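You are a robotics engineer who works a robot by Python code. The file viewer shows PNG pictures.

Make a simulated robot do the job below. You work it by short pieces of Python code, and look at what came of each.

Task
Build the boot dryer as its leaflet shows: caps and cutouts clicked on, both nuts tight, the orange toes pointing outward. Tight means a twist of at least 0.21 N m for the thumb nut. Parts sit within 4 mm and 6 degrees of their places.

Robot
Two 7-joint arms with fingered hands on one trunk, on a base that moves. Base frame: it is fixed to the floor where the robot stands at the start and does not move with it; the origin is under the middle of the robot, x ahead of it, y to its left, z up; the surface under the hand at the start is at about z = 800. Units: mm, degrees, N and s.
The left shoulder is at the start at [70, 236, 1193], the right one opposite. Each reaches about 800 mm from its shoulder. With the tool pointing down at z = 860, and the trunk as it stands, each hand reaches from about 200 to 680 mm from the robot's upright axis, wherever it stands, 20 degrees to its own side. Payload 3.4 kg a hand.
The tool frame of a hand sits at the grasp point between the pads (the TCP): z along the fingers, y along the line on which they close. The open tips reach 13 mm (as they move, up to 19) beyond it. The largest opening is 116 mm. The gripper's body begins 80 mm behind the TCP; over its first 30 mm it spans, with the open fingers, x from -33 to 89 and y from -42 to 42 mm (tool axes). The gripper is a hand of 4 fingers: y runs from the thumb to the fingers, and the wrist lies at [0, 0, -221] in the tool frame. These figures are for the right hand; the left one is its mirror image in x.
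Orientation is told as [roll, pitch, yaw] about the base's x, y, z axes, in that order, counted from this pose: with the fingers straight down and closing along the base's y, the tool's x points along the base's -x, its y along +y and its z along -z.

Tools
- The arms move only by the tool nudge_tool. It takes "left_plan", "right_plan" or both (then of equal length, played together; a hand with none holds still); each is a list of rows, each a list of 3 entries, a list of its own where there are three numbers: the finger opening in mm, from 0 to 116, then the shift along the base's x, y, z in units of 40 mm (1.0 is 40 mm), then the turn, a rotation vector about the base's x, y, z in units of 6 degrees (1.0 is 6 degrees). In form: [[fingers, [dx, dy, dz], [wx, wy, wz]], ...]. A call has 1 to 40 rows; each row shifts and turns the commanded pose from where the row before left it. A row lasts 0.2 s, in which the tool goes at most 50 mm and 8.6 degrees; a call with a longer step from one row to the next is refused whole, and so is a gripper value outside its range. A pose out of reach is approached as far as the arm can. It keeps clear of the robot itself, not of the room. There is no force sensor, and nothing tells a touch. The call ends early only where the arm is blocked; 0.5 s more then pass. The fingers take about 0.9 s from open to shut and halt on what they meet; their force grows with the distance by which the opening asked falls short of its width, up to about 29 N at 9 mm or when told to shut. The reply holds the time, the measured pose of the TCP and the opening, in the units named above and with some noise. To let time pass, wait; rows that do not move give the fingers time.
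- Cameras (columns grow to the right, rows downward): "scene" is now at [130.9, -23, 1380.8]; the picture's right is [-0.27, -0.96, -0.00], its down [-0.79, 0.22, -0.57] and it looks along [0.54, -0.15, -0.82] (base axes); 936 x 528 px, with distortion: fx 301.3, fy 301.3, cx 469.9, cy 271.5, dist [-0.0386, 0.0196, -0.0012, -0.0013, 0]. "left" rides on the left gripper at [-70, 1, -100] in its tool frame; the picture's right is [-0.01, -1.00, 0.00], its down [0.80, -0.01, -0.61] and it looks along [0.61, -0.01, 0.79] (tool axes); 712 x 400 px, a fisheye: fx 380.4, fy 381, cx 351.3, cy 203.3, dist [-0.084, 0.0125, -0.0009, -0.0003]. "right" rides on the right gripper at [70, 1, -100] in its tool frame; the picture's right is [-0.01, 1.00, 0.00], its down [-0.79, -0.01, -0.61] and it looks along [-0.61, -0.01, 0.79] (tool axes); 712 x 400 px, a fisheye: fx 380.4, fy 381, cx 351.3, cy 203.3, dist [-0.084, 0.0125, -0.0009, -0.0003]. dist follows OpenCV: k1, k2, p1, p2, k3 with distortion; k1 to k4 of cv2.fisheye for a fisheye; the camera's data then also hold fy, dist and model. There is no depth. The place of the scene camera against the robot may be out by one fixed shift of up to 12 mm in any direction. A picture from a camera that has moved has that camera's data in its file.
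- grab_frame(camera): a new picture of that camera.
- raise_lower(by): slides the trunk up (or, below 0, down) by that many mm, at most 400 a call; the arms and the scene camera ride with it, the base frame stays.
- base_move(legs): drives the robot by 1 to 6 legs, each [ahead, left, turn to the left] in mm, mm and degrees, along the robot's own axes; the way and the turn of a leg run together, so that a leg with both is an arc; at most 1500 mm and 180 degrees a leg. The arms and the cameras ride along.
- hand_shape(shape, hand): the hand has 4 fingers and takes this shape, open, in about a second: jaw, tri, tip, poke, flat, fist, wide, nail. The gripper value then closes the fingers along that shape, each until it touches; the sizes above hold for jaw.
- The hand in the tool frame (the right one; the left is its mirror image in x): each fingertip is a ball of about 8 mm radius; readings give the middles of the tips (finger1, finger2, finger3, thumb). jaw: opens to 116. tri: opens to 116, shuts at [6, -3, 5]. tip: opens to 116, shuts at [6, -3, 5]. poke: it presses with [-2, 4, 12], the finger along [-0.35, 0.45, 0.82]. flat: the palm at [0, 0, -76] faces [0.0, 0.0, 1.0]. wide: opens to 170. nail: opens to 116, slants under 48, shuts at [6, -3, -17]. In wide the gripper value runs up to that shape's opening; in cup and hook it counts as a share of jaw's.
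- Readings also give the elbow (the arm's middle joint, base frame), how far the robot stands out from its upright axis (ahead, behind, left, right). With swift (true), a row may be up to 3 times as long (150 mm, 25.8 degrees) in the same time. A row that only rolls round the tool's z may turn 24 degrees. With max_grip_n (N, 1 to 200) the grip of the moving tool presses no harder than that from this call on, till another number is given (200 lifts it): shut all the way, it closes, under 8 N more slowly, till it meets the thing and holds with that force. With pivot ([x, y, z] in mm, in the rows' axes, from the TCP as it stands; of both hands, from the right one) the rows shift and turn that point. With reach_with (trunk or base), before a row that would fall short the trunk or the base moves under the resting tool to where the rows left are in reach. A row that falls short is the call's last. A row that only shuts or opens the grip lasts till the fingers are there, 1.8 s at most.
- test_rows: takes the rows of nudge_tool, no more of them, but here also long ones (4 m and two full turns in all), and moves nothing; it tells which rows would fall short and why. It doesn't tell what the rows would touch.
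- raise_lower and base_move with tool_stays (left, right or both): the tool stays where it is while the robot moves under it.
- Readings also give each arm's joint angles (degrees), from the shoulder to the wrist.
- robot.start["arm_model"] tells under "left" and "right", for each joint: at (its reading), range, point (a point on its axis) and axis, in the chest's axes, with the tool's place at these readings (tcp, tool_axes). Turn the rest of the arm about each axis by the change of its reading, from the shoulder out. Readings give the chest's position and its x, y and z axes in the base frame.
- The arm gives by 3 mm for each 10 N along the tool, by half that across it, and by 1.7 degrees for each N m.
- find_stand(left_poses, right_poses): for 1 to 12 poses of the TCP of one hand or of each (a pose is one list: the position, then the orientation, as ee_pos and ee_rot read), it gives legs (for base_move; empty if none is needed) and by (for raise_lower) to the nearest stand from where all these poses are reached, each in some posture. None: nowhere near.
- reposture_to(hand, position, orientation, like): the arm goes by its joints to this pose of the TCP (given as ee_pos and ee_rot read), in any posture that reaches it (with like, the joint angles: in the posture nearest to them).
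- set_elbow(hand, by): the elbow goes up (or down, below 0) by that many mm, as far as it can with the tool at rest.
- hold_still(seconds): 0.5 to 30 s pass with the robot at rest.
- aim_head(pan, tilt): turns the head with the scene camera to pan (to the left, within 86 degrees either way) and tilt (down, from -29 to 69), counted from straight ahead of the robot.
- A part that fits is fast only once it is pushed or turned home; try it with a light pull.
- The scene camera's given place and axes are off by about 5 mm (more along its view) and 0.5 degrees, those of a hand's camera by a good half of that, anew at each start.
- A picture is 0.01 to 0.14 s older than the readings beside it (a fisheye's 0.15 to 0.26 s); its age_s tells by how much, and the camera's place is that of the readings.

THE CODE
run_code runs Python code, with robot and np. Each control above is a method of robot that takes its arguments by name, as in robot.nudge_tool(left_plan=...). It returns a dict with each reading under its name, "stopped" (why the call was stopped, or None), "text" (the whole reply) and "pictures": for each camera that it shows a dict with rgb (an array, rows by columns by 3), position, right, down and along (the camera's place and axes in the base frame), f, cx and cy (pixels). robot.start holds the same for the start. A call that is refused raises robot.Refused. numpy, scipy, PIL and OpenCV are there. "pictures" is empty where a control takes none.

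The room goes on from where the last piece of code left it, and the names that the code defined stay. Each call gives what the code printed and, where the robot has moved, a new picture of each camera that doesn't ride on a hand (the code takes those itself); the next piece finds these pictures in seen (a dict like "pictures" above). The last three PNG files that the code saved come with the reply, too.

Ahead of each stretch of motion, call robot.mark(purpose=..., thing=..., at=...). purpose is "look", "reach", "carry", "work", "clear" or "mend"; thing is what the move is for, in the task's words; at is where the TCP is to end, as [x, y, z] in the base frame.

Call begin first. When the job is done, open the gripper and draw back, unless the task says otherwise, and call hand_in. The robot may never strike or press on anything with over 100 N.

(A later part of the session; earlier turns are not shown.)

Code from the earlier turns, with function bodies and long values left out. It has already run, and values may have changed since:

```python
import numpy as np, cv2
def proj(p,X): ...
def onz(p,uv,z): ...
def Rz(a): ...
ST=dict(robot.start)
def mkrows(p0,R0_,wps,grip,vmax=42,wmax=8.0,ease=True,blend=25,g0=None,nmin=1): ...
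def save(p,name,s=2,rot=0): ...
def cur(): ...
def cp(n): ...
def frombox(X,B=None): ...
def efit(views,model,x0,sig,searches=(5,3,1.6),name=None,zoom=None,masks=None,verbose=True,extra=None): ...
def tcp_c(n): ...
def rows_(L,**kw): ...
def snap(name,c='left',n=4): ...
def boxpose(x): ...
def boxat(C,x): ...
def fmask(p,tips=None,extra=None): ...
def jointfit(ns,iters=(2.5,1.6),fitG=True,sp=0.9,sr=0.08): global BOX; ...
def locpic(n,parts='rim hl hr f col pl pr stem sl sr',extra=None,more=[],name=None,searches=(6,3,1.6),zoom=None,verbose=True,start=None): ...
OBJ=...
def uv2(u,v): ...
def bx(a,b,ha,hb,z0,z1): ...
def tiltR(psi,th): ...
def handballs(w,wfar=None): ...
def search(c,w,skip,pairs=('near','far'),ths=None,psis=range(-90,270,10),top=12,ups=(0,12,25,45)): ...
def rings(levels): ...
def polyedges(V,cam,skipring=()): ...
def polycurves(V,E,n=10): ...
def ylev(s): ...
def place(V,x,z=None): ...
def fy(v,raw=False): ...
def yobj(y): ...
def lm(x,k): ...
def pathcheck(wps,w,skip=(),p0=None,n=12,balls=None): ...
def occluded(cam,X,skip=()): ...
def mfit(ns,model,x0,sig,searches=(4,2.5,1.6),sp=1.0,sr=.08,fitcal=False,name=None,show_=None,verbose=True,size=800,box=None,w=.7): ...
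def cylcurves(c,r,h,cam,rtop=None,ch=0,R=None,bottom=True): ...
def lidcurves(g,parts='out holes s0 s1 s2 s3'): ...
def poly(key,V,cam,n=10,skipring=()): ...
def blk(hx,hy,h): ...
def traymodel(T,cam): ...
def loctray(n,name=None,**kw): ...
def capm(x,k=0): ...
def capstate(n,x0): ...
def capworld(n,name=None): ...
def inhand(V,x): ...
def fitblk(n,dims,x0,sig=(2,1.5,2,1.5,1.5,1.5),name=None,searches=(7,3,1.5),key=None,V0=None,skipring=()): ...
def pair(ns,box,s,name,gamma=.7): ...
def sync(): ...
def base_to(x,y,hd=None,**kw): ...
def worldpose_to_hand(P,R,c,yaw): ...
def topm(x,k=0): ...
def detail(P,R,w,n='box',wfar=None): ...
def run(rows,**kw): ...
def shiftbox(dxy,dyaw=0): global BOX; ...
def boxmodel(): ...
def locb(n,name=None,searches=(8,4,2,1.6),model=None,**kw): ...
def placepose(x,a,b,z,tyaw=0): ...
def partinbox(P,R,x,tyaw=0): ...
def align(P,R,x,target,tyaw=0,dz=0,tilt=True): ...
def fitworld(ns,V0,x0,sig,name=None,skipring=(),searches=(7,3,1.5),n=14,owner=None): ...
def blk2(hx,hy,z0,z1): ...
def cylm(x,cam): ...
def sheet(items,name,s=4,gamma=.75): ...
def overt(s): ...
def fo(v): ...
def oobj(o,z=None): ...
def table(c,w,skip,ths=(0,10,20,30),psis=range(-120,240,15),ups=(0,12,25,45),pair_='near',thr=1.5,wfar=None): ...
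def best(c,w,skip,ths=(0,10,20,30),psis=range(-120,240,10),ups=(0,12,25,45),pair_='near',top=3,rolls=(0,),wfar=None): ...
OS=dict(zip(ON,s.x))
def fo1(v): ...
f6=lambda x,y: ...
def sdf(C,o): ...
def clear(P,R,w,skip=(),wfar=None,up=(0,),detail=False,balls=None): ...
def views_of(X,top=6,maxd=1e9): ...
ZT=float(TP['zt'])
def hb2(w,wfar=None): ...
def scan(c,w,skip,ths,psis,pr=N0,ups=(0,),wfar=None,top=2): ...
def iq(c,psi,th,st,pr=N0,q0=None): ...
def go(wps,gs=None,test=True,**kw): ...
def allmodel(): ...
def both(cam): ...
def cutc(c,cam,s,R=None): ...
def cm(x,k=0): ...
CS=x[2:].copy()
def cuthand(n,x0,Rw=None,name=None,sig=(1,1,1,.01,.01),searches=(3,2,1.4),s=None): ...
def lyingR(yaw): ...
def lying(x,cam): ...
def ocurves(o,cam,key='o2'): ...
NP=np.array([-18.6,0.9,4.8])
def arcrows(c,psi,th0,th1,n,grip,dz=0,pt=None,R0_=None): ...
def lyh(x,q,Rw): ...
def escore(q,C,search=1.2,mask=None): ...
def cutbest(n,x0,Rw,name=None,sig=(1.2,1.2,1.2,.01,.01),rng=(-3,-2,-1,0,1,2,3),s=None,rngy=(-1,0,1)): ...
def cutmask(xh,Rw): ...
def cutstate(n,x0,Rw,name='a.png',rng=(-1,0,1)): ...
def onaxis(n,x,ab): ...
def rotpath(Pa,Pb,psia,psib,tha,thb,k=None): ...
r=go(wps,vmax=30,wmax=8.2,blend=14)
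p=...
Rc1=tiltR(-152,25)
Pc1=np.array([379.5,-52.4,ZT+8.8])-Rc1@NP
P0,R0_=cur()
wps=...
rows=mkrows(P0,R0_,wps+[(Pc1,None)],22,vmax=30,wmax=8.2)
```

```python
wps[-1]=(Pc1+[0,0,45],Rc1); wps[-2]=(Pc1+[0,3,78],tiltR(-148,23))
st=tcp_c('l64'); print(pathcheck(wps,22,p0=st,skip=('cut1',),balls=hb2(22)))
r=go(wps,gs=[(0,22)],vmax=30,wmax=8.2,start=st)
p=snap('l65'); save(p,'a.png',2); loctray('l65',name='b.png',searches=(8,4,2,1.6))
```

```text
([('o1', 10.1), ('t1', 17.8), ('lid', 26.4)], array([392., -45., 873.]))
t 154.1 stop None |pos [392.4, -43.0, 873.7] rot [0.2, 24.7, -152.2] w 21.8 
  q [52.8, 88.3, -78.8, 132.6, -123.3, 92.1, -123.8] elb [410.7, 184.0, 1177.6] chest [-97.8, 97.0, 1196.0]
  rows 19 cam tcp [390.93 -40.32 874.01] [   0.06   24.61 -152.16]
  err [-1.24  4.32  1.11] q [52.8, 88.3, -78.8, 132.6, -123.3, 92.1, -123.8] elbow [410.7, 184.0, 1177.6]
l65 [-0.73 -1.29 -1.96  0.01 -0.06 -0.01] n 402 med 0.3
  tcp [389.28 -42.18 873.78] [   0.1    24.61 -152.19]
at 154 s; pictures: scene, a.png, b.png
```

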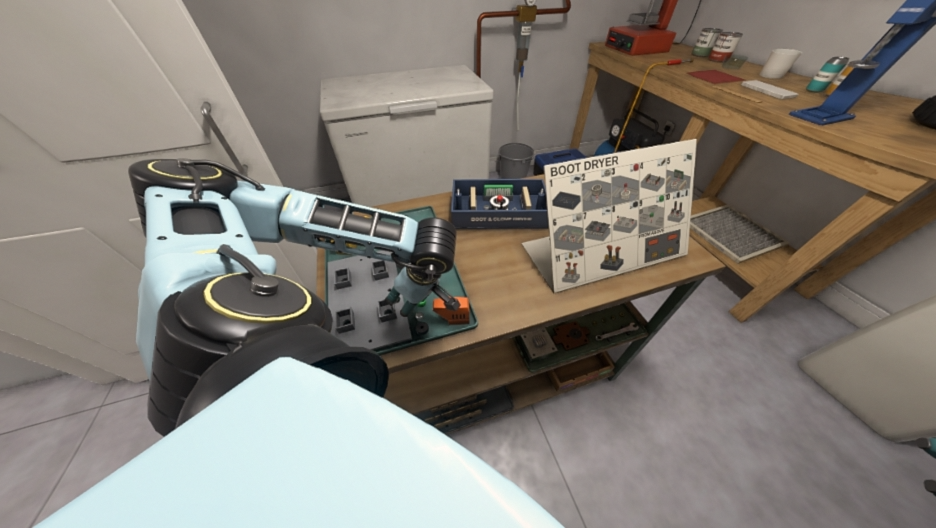

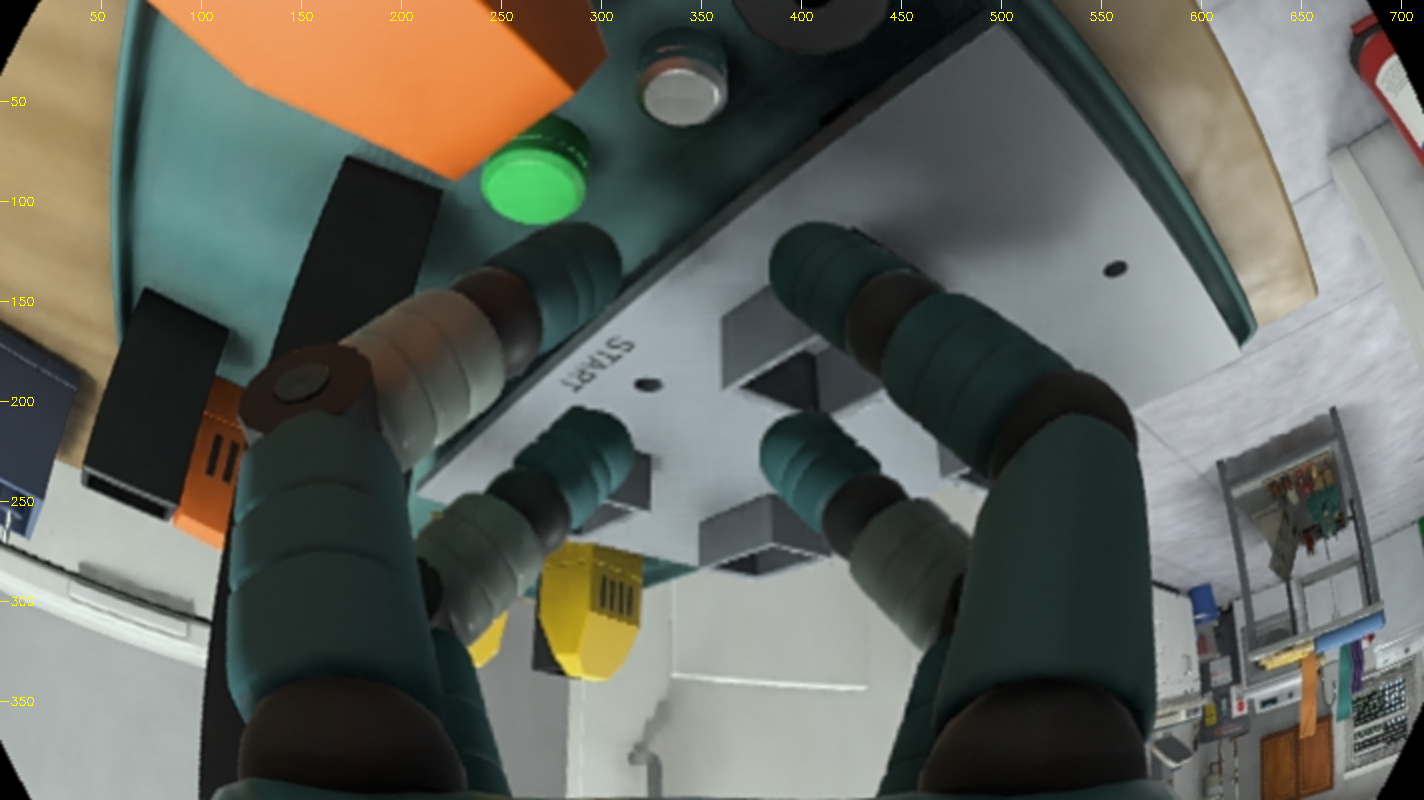

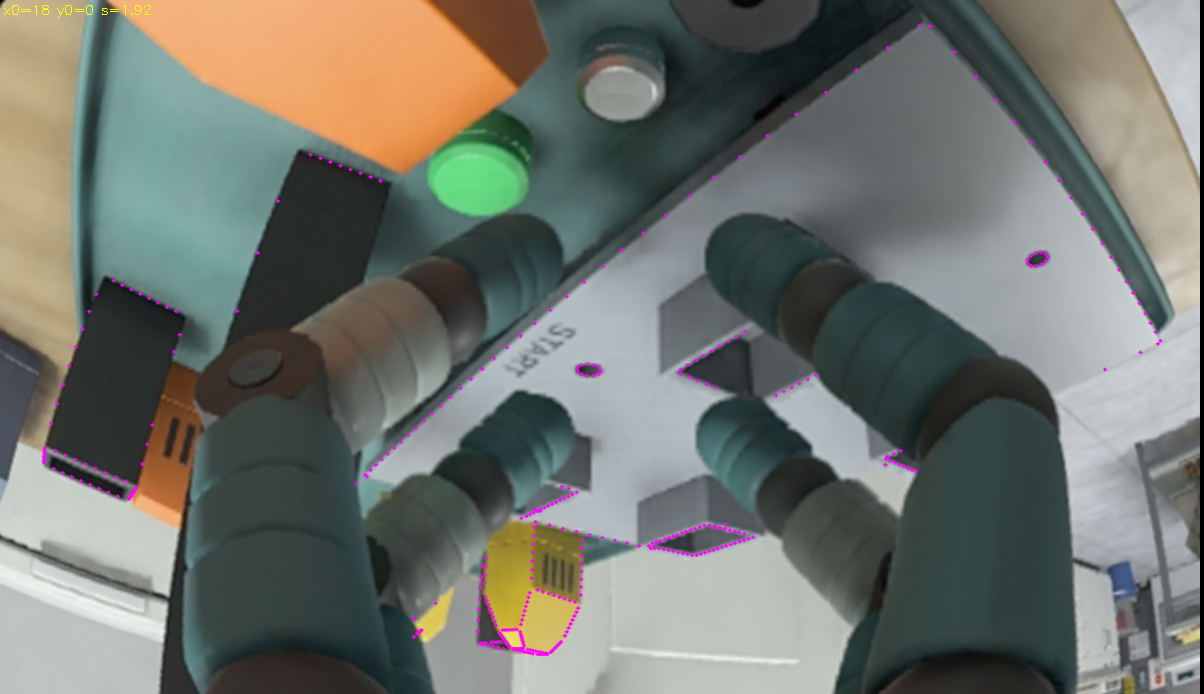

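```python
sheet([('l65',(225,0,460,125))],'c.png',s=8,gamma=.55)
q=cp('l65')
def worldbest(q,cf,x0,sig,rng=(-2,-1,0,1,2),name=None,mask=None):
    out=[]
    for dx in rng:
        for dy in rng:
            x=np.array(x0,float); x[:2]+=[dx,dy]; out.append((escore(q,cf(x),1.8,mask),dx,dy))
    out.sort(reverse=True); x=np.array(x0,float); x[:2]+=out[0][1:]
    return efit(q,lambda x,k:cf(x),x,sig,searches=(2.5,1.6,1.3),name=name,masks=None if mask is None else [mask])
c1=worldbest(q,lambda x:cutc(np.array([x[0],x[1],ZT]),q['position'],CS),[379.5,-52.4],[1,1],name='a.png')
def gm(x,cam): return [('green',cutc(np.array([x[0],x[1],ZT]),cam,x[2:]))]
gx=mfit(['l65','l64'],gm,[417.2,-69.8,12,13.1,10,11.3,12],[1.5,1.5,.7,1,.7,1,.7],sp=0,searches=(3,2,1.4),name='b.png',show_=['l65','l64'],size=700)
print(onz(q,np.array([405.,-1.]),822), onz(cp('L0'),np.array([300+672/6-.5,640/6-.5]),822))
o1p=efit(q,lambda x,k:ocurves(x,q['position']),[337.9,-132.4,65.7],[1.5,1.5,1.5],searches=(6,3,1.5))
```

```text
c.png [   0 1880]
fit [378.49 -52.43] n 52 med|r| 0.2 inl 0.94
l65 [-0.73 -1.29 -1.96  0.01 -0.06 -0.01] n 26 med 0.17
l64 [ 2.86 -2.59 -1.   -0.13  0.07 -0.04] n 51 med 0.18
x [416.84 -69.78  11.98  13.33  10.1   11.59  12.28]
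[345.45 -44.9  822.  ] [345.11 -45.44 822.  ]
fit [ 339.65 -131.33   66.18] n 22 med|r| 0.15 inl 0.91
at 154 s; pictures: c.png, a.png, b.png
```

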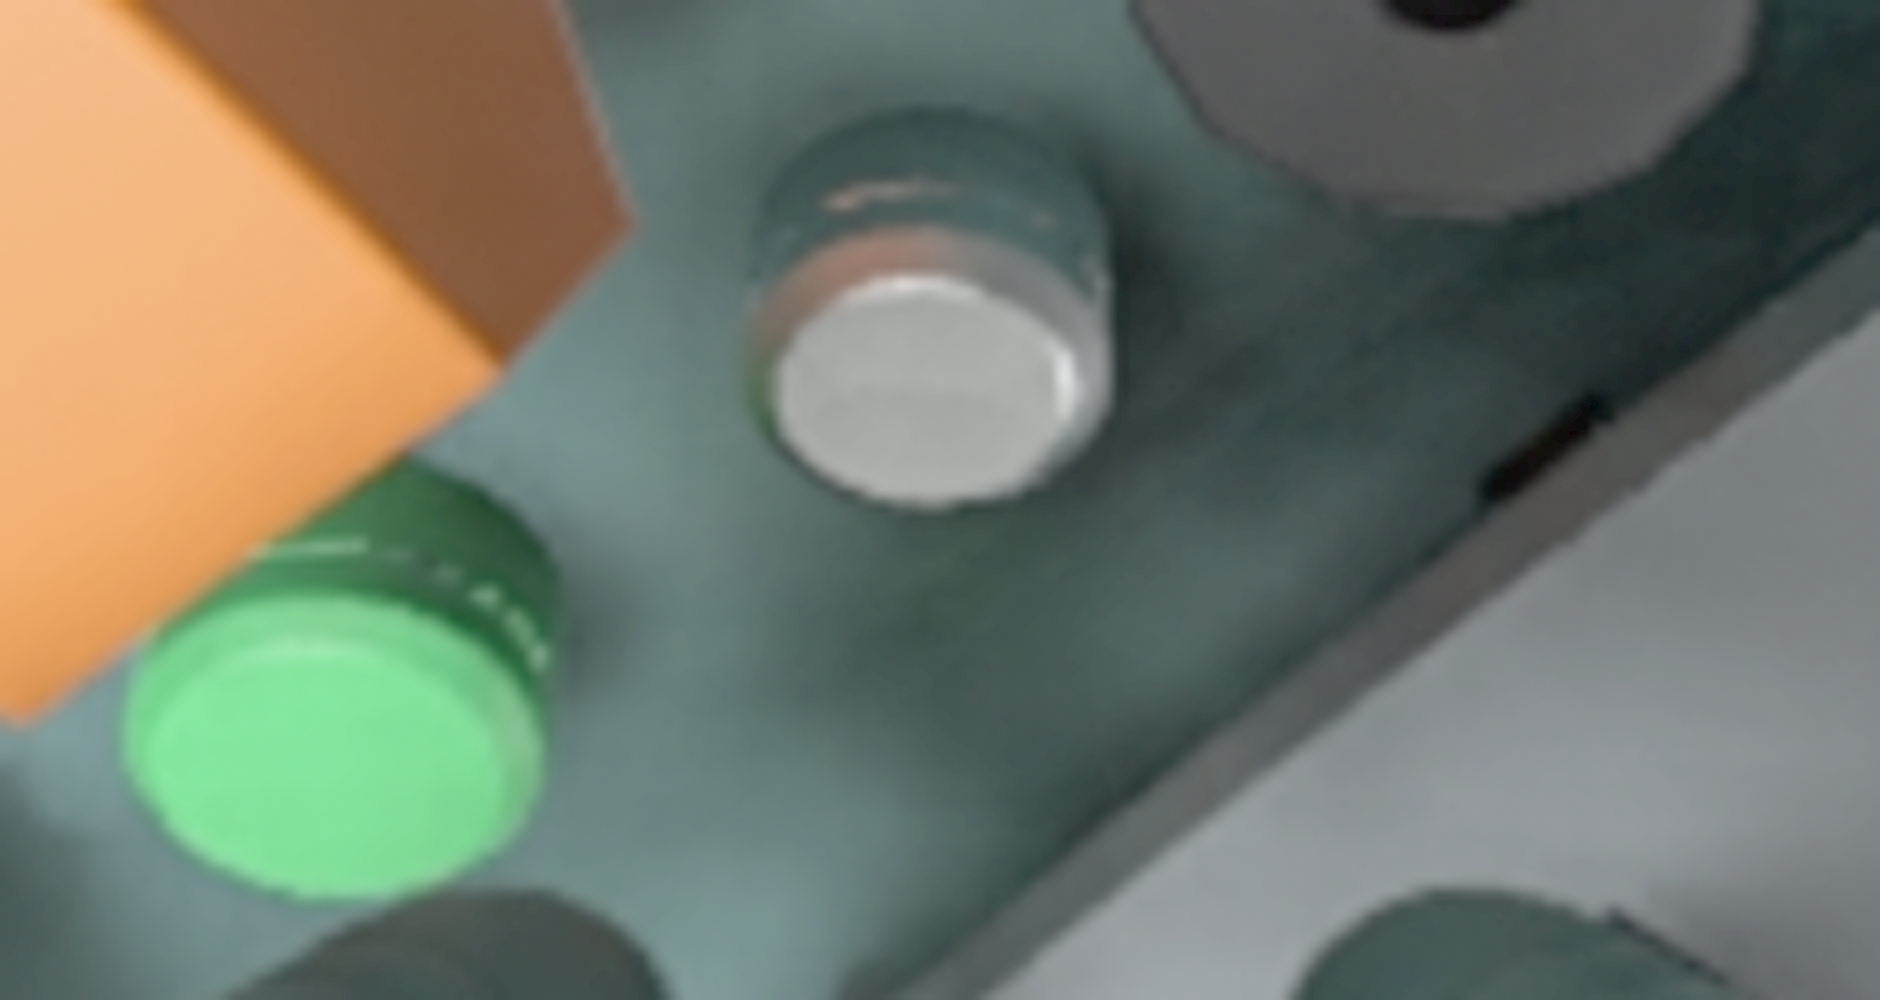

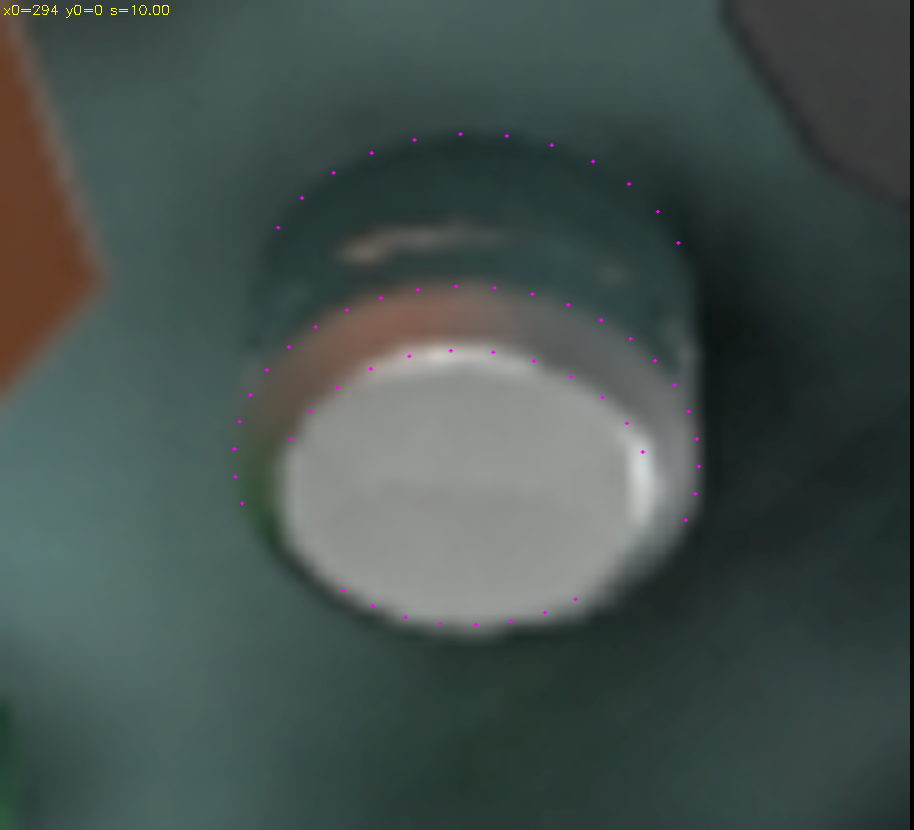

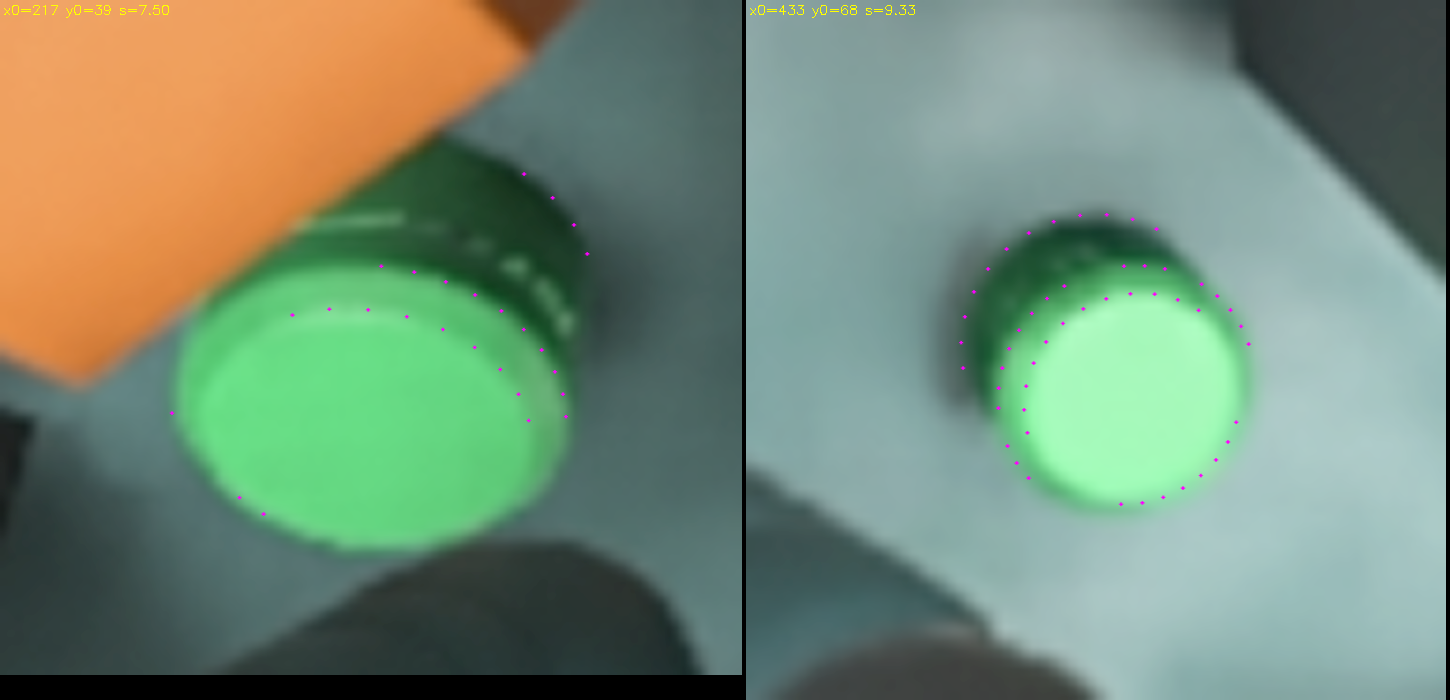

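```python
GS=gx[2:].copy()
pts=np.array([[1130,0],[1205,118],[1330,200],[1500,215],[1660,160],[1750,62]])/8+[225-.5,-.5]
W=np.array([np.ravel(onz(q,u,822)) for u in pts]); print(W, np.linalg.norm(W[:,:2]-[345.3,-45.1],axis=1), np.degrees(np.arctan2(W[:,1]+45.1,W[:,0]-345.3)))
OBJ['o1']=oobj(o1p); OBJ['green']=[(416.8,-69.8,12,12,0,ZT,818.5),(416.8,-69.8,10.5,10.5,0,ZT,820.2)]; OBJ['nut1']=[(345.3,-45.1,13.2,13.2,0,ZT,822)]
cc=np.array([c1[0],c1[1],ZT+8.8])
B=hb2(21.8,20)
for th in (20,22,24,26,28):
    print(th,[(psi,clear(cc-tiltR(psi,th)@np.array([-18.6,0,5]),tiltR(psi,th),22,skip=('cut1','floor'),balls=B,up=(0,8,16,25,35),detail=True)[:2]) for psi in (-156,-153,-150,-147,-144)])
```

```text
[[352.59 -56.08 822.  ]
 [356.56 -50.06 822.  ]
 [357.7  -42.92 822.  ]
 [354.32 -36.01 822.  ]
 [347.64 -31.86 822.  ]
 [340.82 -31.87 822.  ]] [13.18 12.31 12.59 12.8  13.45 13.97] [-56.43 -23.75   9.97  45.22  79.97 108.71]
20 [(-156, [('lid', -3.0), ('o1', -0.2)]), (-153, [('lid', -3.0), ('o1', 1.5)]), (-150, [('lid', -3.0), ('nut1', 0.7)]), (-147, [('lid', -3.0), ('nut1', -0.5)]), (-144, [('lid', -3.0), ('nut1', -1.7)])]
22 [(-156, [('lid', -1.7), ('o1', -1.6)]), (-153, [('lid', -1.7), ('o1', 0.0)]), (-150, [('lid', -1.7), ('nut1', 0.3)]), (-147, [('lid', -1.7), ('nut1', -0.9)]), (-144, [('nut1', -2.0), ('lid', -1.7)])]
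24 [(-156, [('o1', -3.1), ('lid', -0.5)]), (-153, [('o1', -1.4), ('lid', -0.5)]), (-150, [('lid', -0.5), ('nut1', -0.0)]), (-147, [('nut1', -1.2), ('lid', -0.5)]), (-144, [('nut1', -2.4), ('lid', -0.5)])]
26 [(-156, [('o1', -4.5), ('lid', 0.7)]), (-153, [('o1', -2.9), ('lid', 0.7)]), (-150, [('o1', -1.0), ('nut1', -0.4)]), (-147, [('nut1', -1.6), ('lid', 0.7)]), (-144, [('nut1', -2.7), ('lid', 0.7)])]
28 [(-156, [('o1', -5.9), ('nut1', 1.7)]), (-153, [('o1', -4.5), ('nut1', 0.5)]), (-150, [('o1', -2.4), ('nut1', -0.7)]), (-147, [('nut1', -1.9), ('o1', -0.3)]), (-144, [('nut1', -3.1), ('o1', 1.4)])]
at 154 s; pictures: none, as the robot has not moved
```

```python
OBJ['nut1']=[(345,-44.7,12.9,12.9,0,ZT,822)]
Rc1=tiltR(-150.5,24); Pc1=np.array([c1[0],c1[1],ZT+8.9])-Rc1@NP
st=tcp_c('l65'); wps=[(Pc1+[.6,.3,34],Rc1),(Pc1+[0.3,.2,13],Rc1)]
print(pathcheck(wps,22,p0=st,skip=('cut1',),balls=B))
r=go(wps,vmax=13,blend=8,start=st)
p=snap('l66'); save(p,'a.png',2); P,R=loctray('l66',searches=(6,3,1.6)); q=cp('l66')
c1b=worldbest(q,lambda x:cutc(np.array([x[0],x[1],ZT]),q['position'],CS),c1,[1,1],name='b.png')
print('to go',Rz(-150.5).T@(np.r_[c1b,ZT+8.9]-(P+R@NP)))
```

```text
([('o1', 3.2), ('lid', 5.9), ('nut1', 9.7)], array([392., -44., 846.]))
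t 155.3 stop None |pos [396.1, -44.2, 842.3] rot [-0.3, 24.0, -150.3] w 21.8 
  q [49.9, 85.2, -80.6, 127.6, -125.6, 88.5, -121.9] elb [414.7, 173.7, 1165.8] chest [-97.8, 96.9, 1196.0]
  rows 4 cam tcp [395.39 -42.4  841.34] [  -0.2    23.92 -150.33]
  err [3.95 1.64 0.61] q [49.9, 85.2, -80.6, 127.6, -125.6, 88.5, -121.9] elbow [414.7, 173.7, 1165.8]
l66 [-0.61 -0.35 -2.74  0.    0.06  0.05] n 342 med 0.33
  tcp [393.4  -44.1  842.35] [  -0.28   23.91 -150.33]
fit [378.5  -52.57] n 47 med|r| 0.25 inl 0.94
to go [  2.08  -0.89 -14.63]
at 155 s; pictures: scene, a.png, b.png
```

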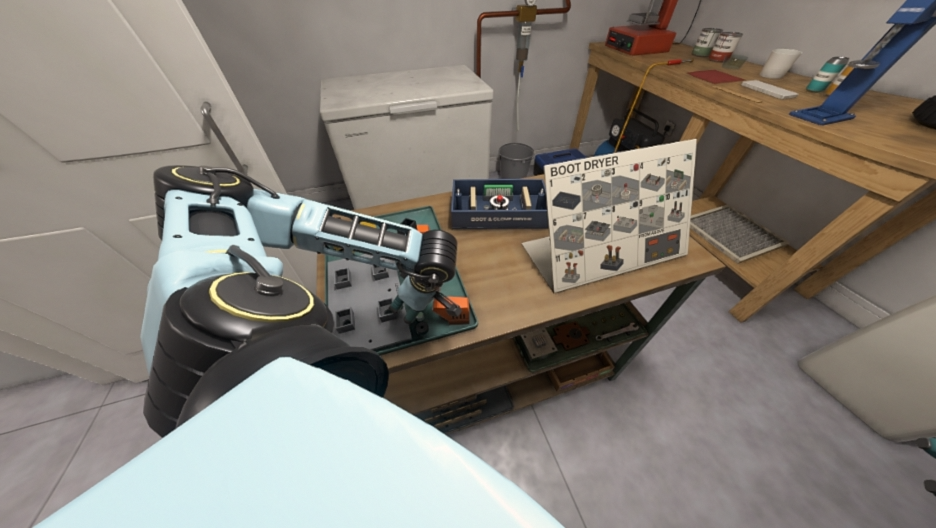

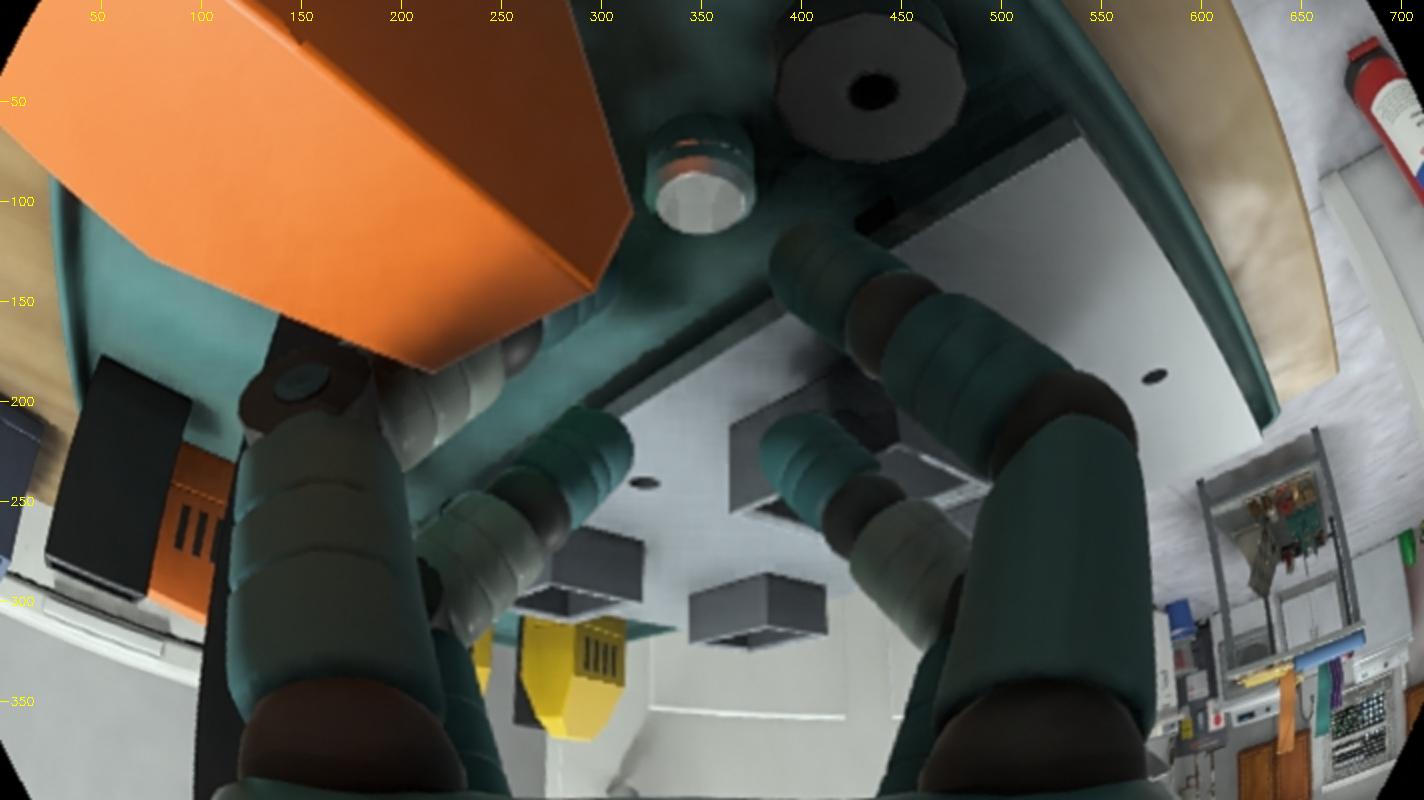

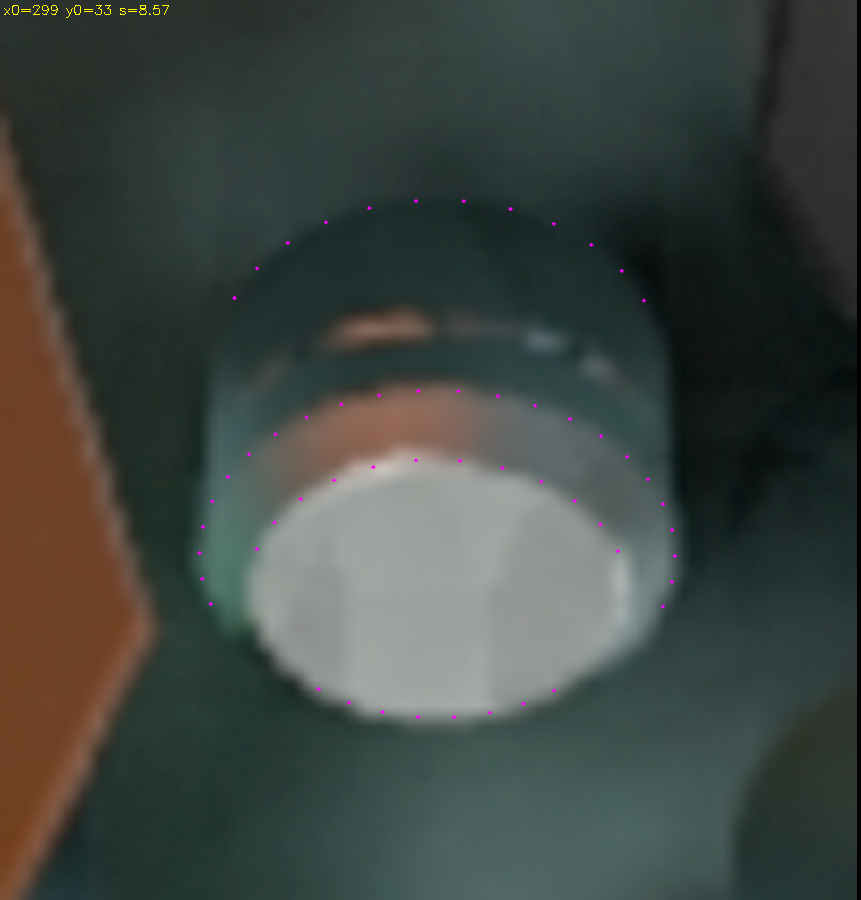

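```python
d=np.r_[c1b,ZT+8.9]-(P+R@NP)
r=rows_([(22,[d[0]*.8,d[1]*.8,-5],[0,0,0],1),(22,[d[0]*.2,d[1]*.2,-6],[0,0,0],1),(22,[0,0,d[2]+11],[0,0,0],1)])
p=snap('l67'); save(p,'a.png',2); P,R=loctray('l67',searches=(6,3,1.6)); q=cp('l67')
def omask(n,o):
    q=cp(n); m=np.zeros(q['rgb'].shape[:2],np.uint8); V=place(np.array(list(overt(OS).values())),o); V=np.vstack([V[i]+(V[j]-V[i])*s for i in range(len(V)) for j in range(i) for s in (0,.25,.5,.75)])
    V=V[((V-q['position'])@q['along'])>8]; V=V[V[:,2]>ZT+40]; cv2.fillConvexPoly(m,cv2.convexHull(proj(q,V).astype(np.int32)),1); return cv2.dilate(m,np.ones((7,7),np.uint8))
c1c=worldbest(q,lambda x:cutc(np.array([x[0],x[1],ZT]),q['position'],CS),c1,[1,1],name='b.png',mask=omask('l67',o1p),rng=(-1,0,1))
print('to go',Rz(-150.5).T@(np.r_[c1c,ZT+8.9]-(P+R@NP)),ST['left_fingertips'])
```

```text
t 156.4 stop None |pos [392.7, -44.1, 829.0] rot [-0.3, 24.2, -150.3] w 21.8 
  q [48.7, 83.3, -81.5, 126.1, -127.2, 87.8, -121.0] elb [411.9, 167.1, 1163.1] chest [-99.6, 97.4, 1195.6]
  cam tcp [393.15 -42.42 827.92] [  -0.36   24.06 -150.41]
l67 [-0.65 -0.35 -2.88 -0.06  0.02  0.06] n 333 med 0.4
  tcp [391.18 -44.27 829.09] [  -0.43   24.11 -150.45]
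fit [378.35 -52.46] n 49 med|r| 0.33 inl 0.82
to go [ 0.19 -0.07 -1.32] [[-19.2, 19.0, 5.5], [19.5, 18.8, 5.3], [18.9, -18.5, 3.2], [-19.2, -19.6, 5.2]]
at 156 s; pictures: scene, a.png, b.png
```

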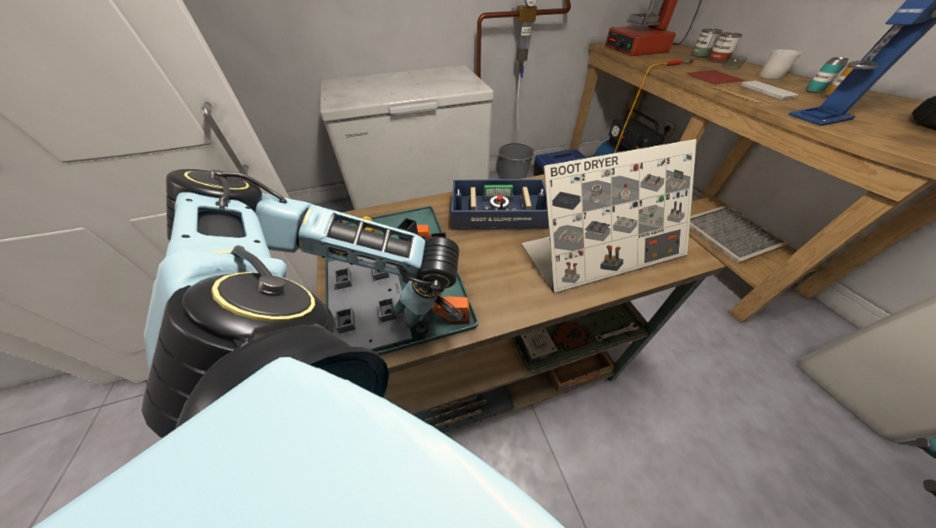

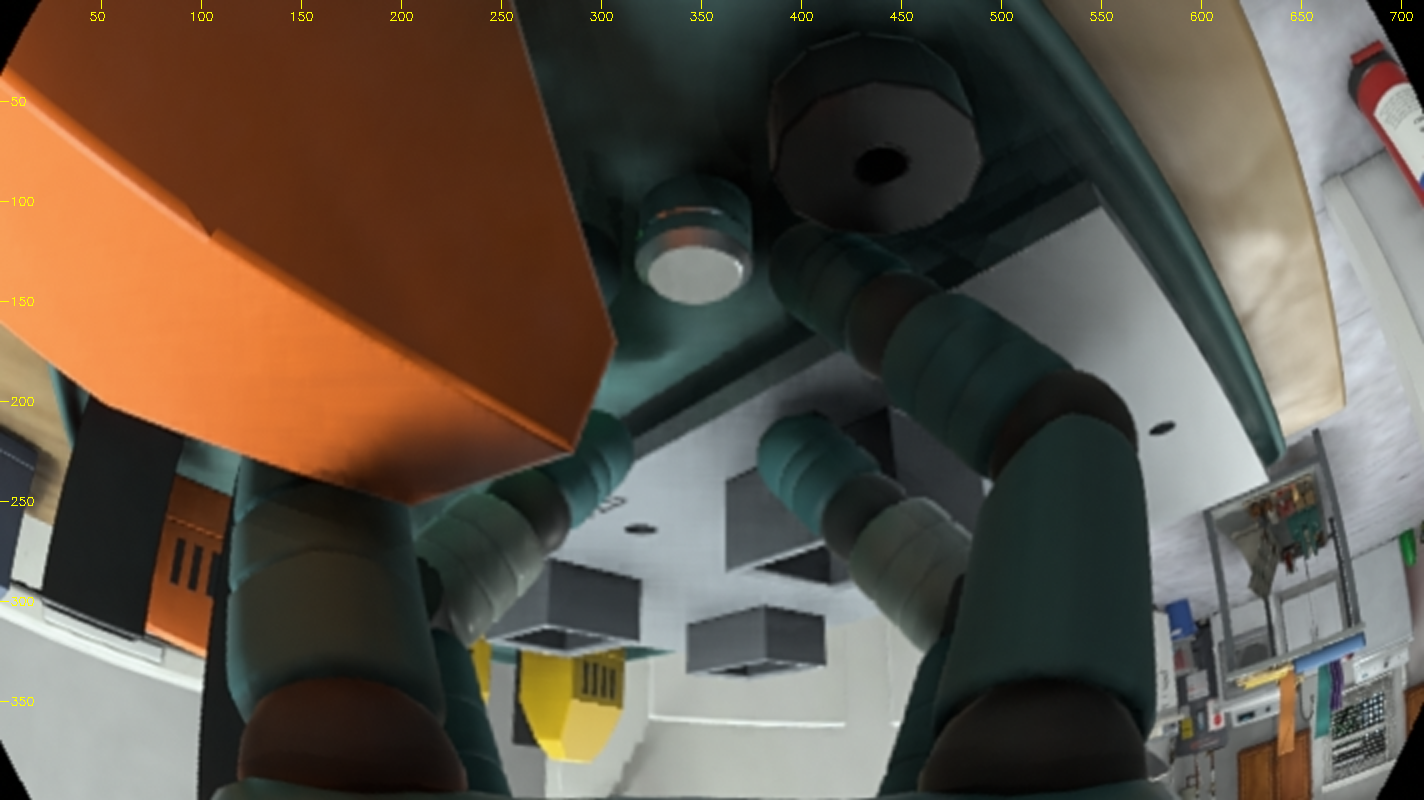

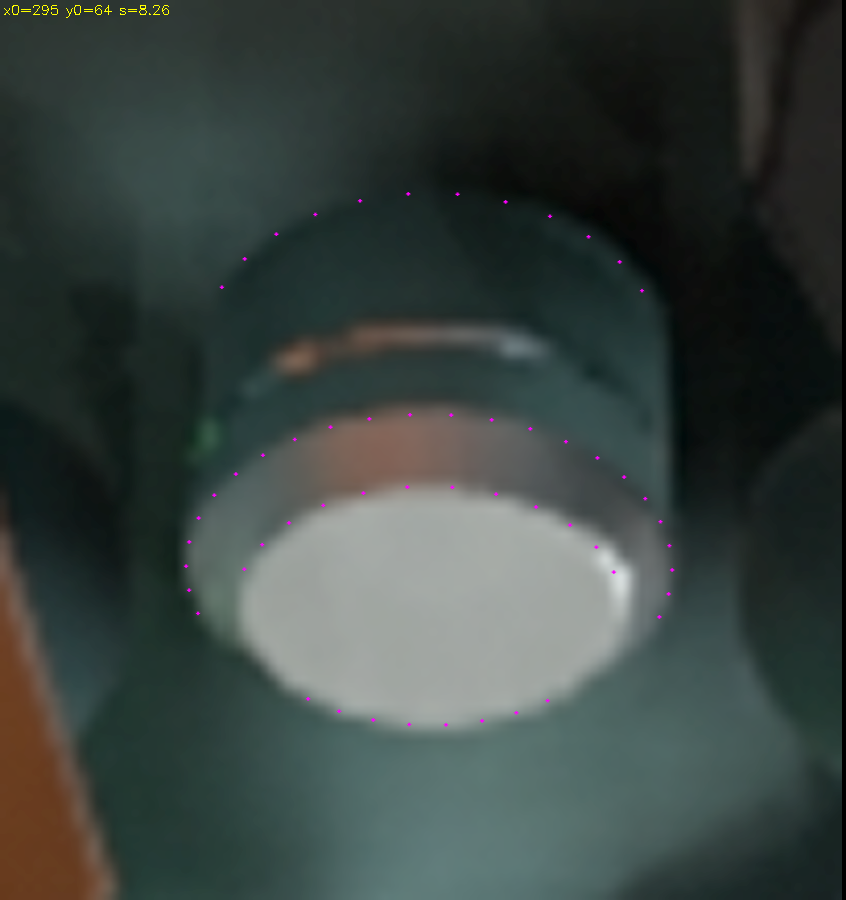

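```python
rows=arcrows(None,-150.5,24,25.2,1,22,dz=-0.8); r=run(rows)
p=snap('l68'); P,R=loctray('l68',searches=(4,2,1.6),verbose=False); q=cp('l68')
c1c=worldbest(q,lambda x:cutc(np.array([x[0],x[1],ZT]),q['position'],CS),c1,[1,1],mask=omask('l68',o1p),rng=(-1,0,1))
tg=Rz(-150.5).T@(np.r_[c1c,ZT+8.9]-(P+R@NP)); print('to go',tg,ST['left_fingertips'])
xh=np.r_[R.T@(np.r_[c1c,ZT]-P),0,0]; Rw=R.T@Rz(-150.5); print(xh)
if abs(tg[0])<0.9 and tg[2]>-0.7:
    r=rows_([(11,[0,0,0],[0,0,0],1)],max_grip_n=7); print(ST['left_fingertips'])
    p=snap('l69'); x1=cutbest('l69',xh,Rw,'a.png',rng=(-1,0,1)); save(p,'b.png',2)
```

```text
t 157.2 stop None |pos [392.4, -44.0, 828.9] rot [-0.1, 25.6, -150.3] w 21.6 
  q [48.6, 82.4, -81.7, 126.1, -128.4, 89.4, -120.0] elb [415.2, 165.7, 1155.2] chest [-99.7, 97.2, 1195.5]
  rows 1 cam tcp [391.21 -42.55 828.31] [  -0.12   25.74 -150.25]
  tcp [390.63 -43.82 828.76] [  -0.25   25.62 -150.38]
fit [378.19 -52.34] n 48 med|r| 0.28 inl 0.88
to go [ 0.33  0.38 -0.6 ] [[-19.2, 19.0, 5.5], [19.5, 18.8, 5.3], [18.6, -18.2, 4.0], [-19.2, -19.6, 5.2]]
[-23.01   1.32  13.22   0.     0.  ]
t 158.4 stop None |pos [392.0, -45.2, 826.6] rot [0.1, 25.1, -150.2] w 13.9 
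  q [48.5, 82.5, -81.8, 126.1, -128.5, 88.7, -119.9] elb [415.2, 165.7, 1155.2] chest [-99.4, 97.0, 1195.4]
  cam tcp [391.67 -42.36 827.06] [   0.09   25.28 -150.14]
[[-18.7, 14.7, 3.9], [18.7, 6.5, 1.7], [18.6, -6.8, 1.9], [-19.5, -13.1, 4.0]]
fit [-22.74   0.41  10.8    0.     0.  ] n 35 med|r| 0.15 inl 1.0
at 158 s; pictures: scene, a.png, b.png
```

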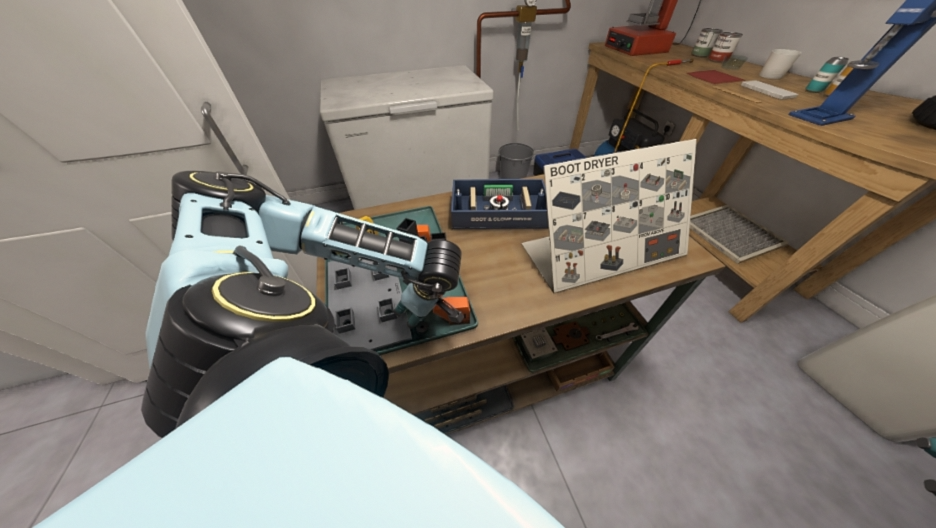

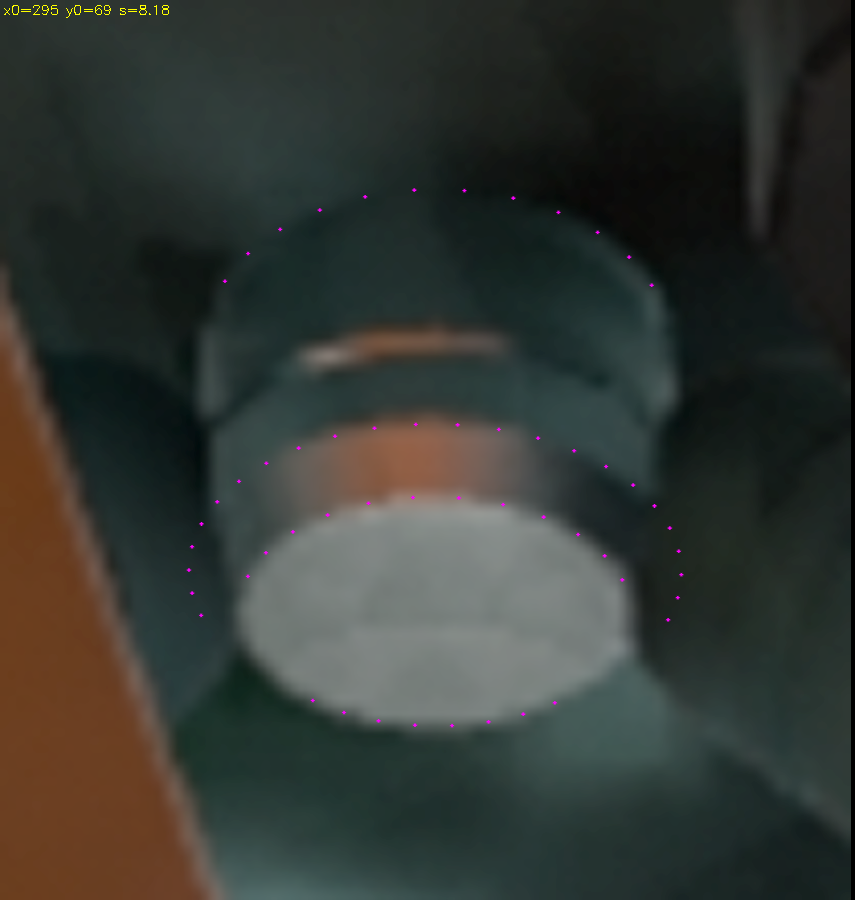

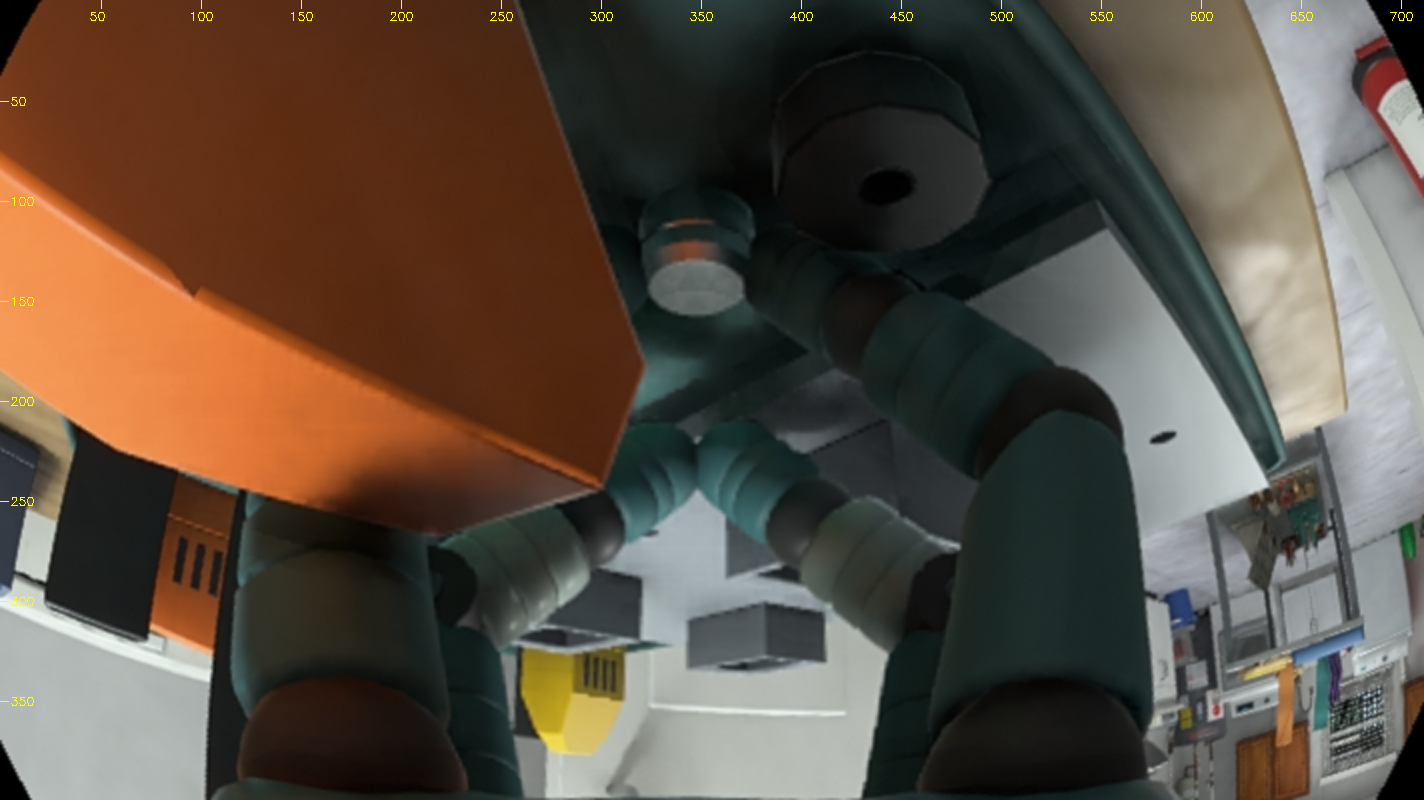

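```python
xh=np.array([-22.3,0.6,11.9,0,0]); OBJ.pop('cut1',None)
Rp=tiltR(-104,25.3); Pp=frombox([-44.9,-41.8,843.8])-Rp@xh[:3]
robot.mark(purpose='carry',thing='cutout',at=[float(v) for v in Pp])
r=rows_([(11,[.3,.3,5],[0,0,0],1),(11,[1.2,1,9],[0,0,0],1),(11,[2,1.5,10],[0,0,0],1)])
p=snap('l70'); x1=cutbest('l70',xh,Rw,'a.png',rng=(-1,0,1)); print(ST['left_fingertips']); save(p,'b.png',2)
for w,wf in ((14,2),(20,17)):
    print(w); scan(frombox([-44.9,-41.8,843.8+8.3]),w,(),(25.3,),range(-180,180,2),top=5,wfar=wf,pr=np.array([-18.6,0,4.6]))
```

```text
t 159.6 stop None |pos [394.9, -41.6, 850.0] rot [0.2, 25.1, -150.2] w 12.6 
  q [50.0, 85.7, -79.8, 129.1, -126.0, 90.5, -121.3] elb [414.0, 177.4, 1169.1] chest [-98.6, 95.8, 1195.3]
  cam tcp [393.68 -39.77 849.18] [   0.17   25.17 -150.28]
fit [-23.16   0.73  12.29   0.    -0.  ] n 42 med|r| 0.18 inl 1.0
[[-19.1, 15.4, 5.1], [18.9, 9.2, 3.3], [19.0, -9.1, 3.1], [-18.6, -14.7, 5.3]]
14
 th 25.3 [(126, [('box', 2.4), ('H2', 2.8), ('wheel', 12.6)]), (-100, [('box', 1.0), ('wheel', 13.4), ('H2', 17.9)]), (-172, [('H2', 0.5), ('box', 0.7), ('leaf', 10.3)]), (162, [('box', -0.8), ('H2', -0.4), ('leaf', 7.1)]), (30, [('box', -0.9), ('H2', -0.0), ('wheel', 23.1)])]
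20
 th 25.3 [(-170, [('H2', -0.5), ('box', -0.4), ('leaf', 11.3)]), (-102, [('box', -0.6), ('wheel', 11.4), ('H2', 19.8)]), (132, [('H2', -0.7), ('box', -0.6), ('wheel', 11.1)]), (162, [('H2', -2.0), ('box', -1.4), ('leaf', 7.1)]), (40, [('H2', -3.2), ('box', -3.0), ('wheel', 19.8)])]
at 160 s; pictures: scene, a.png, b.png
```

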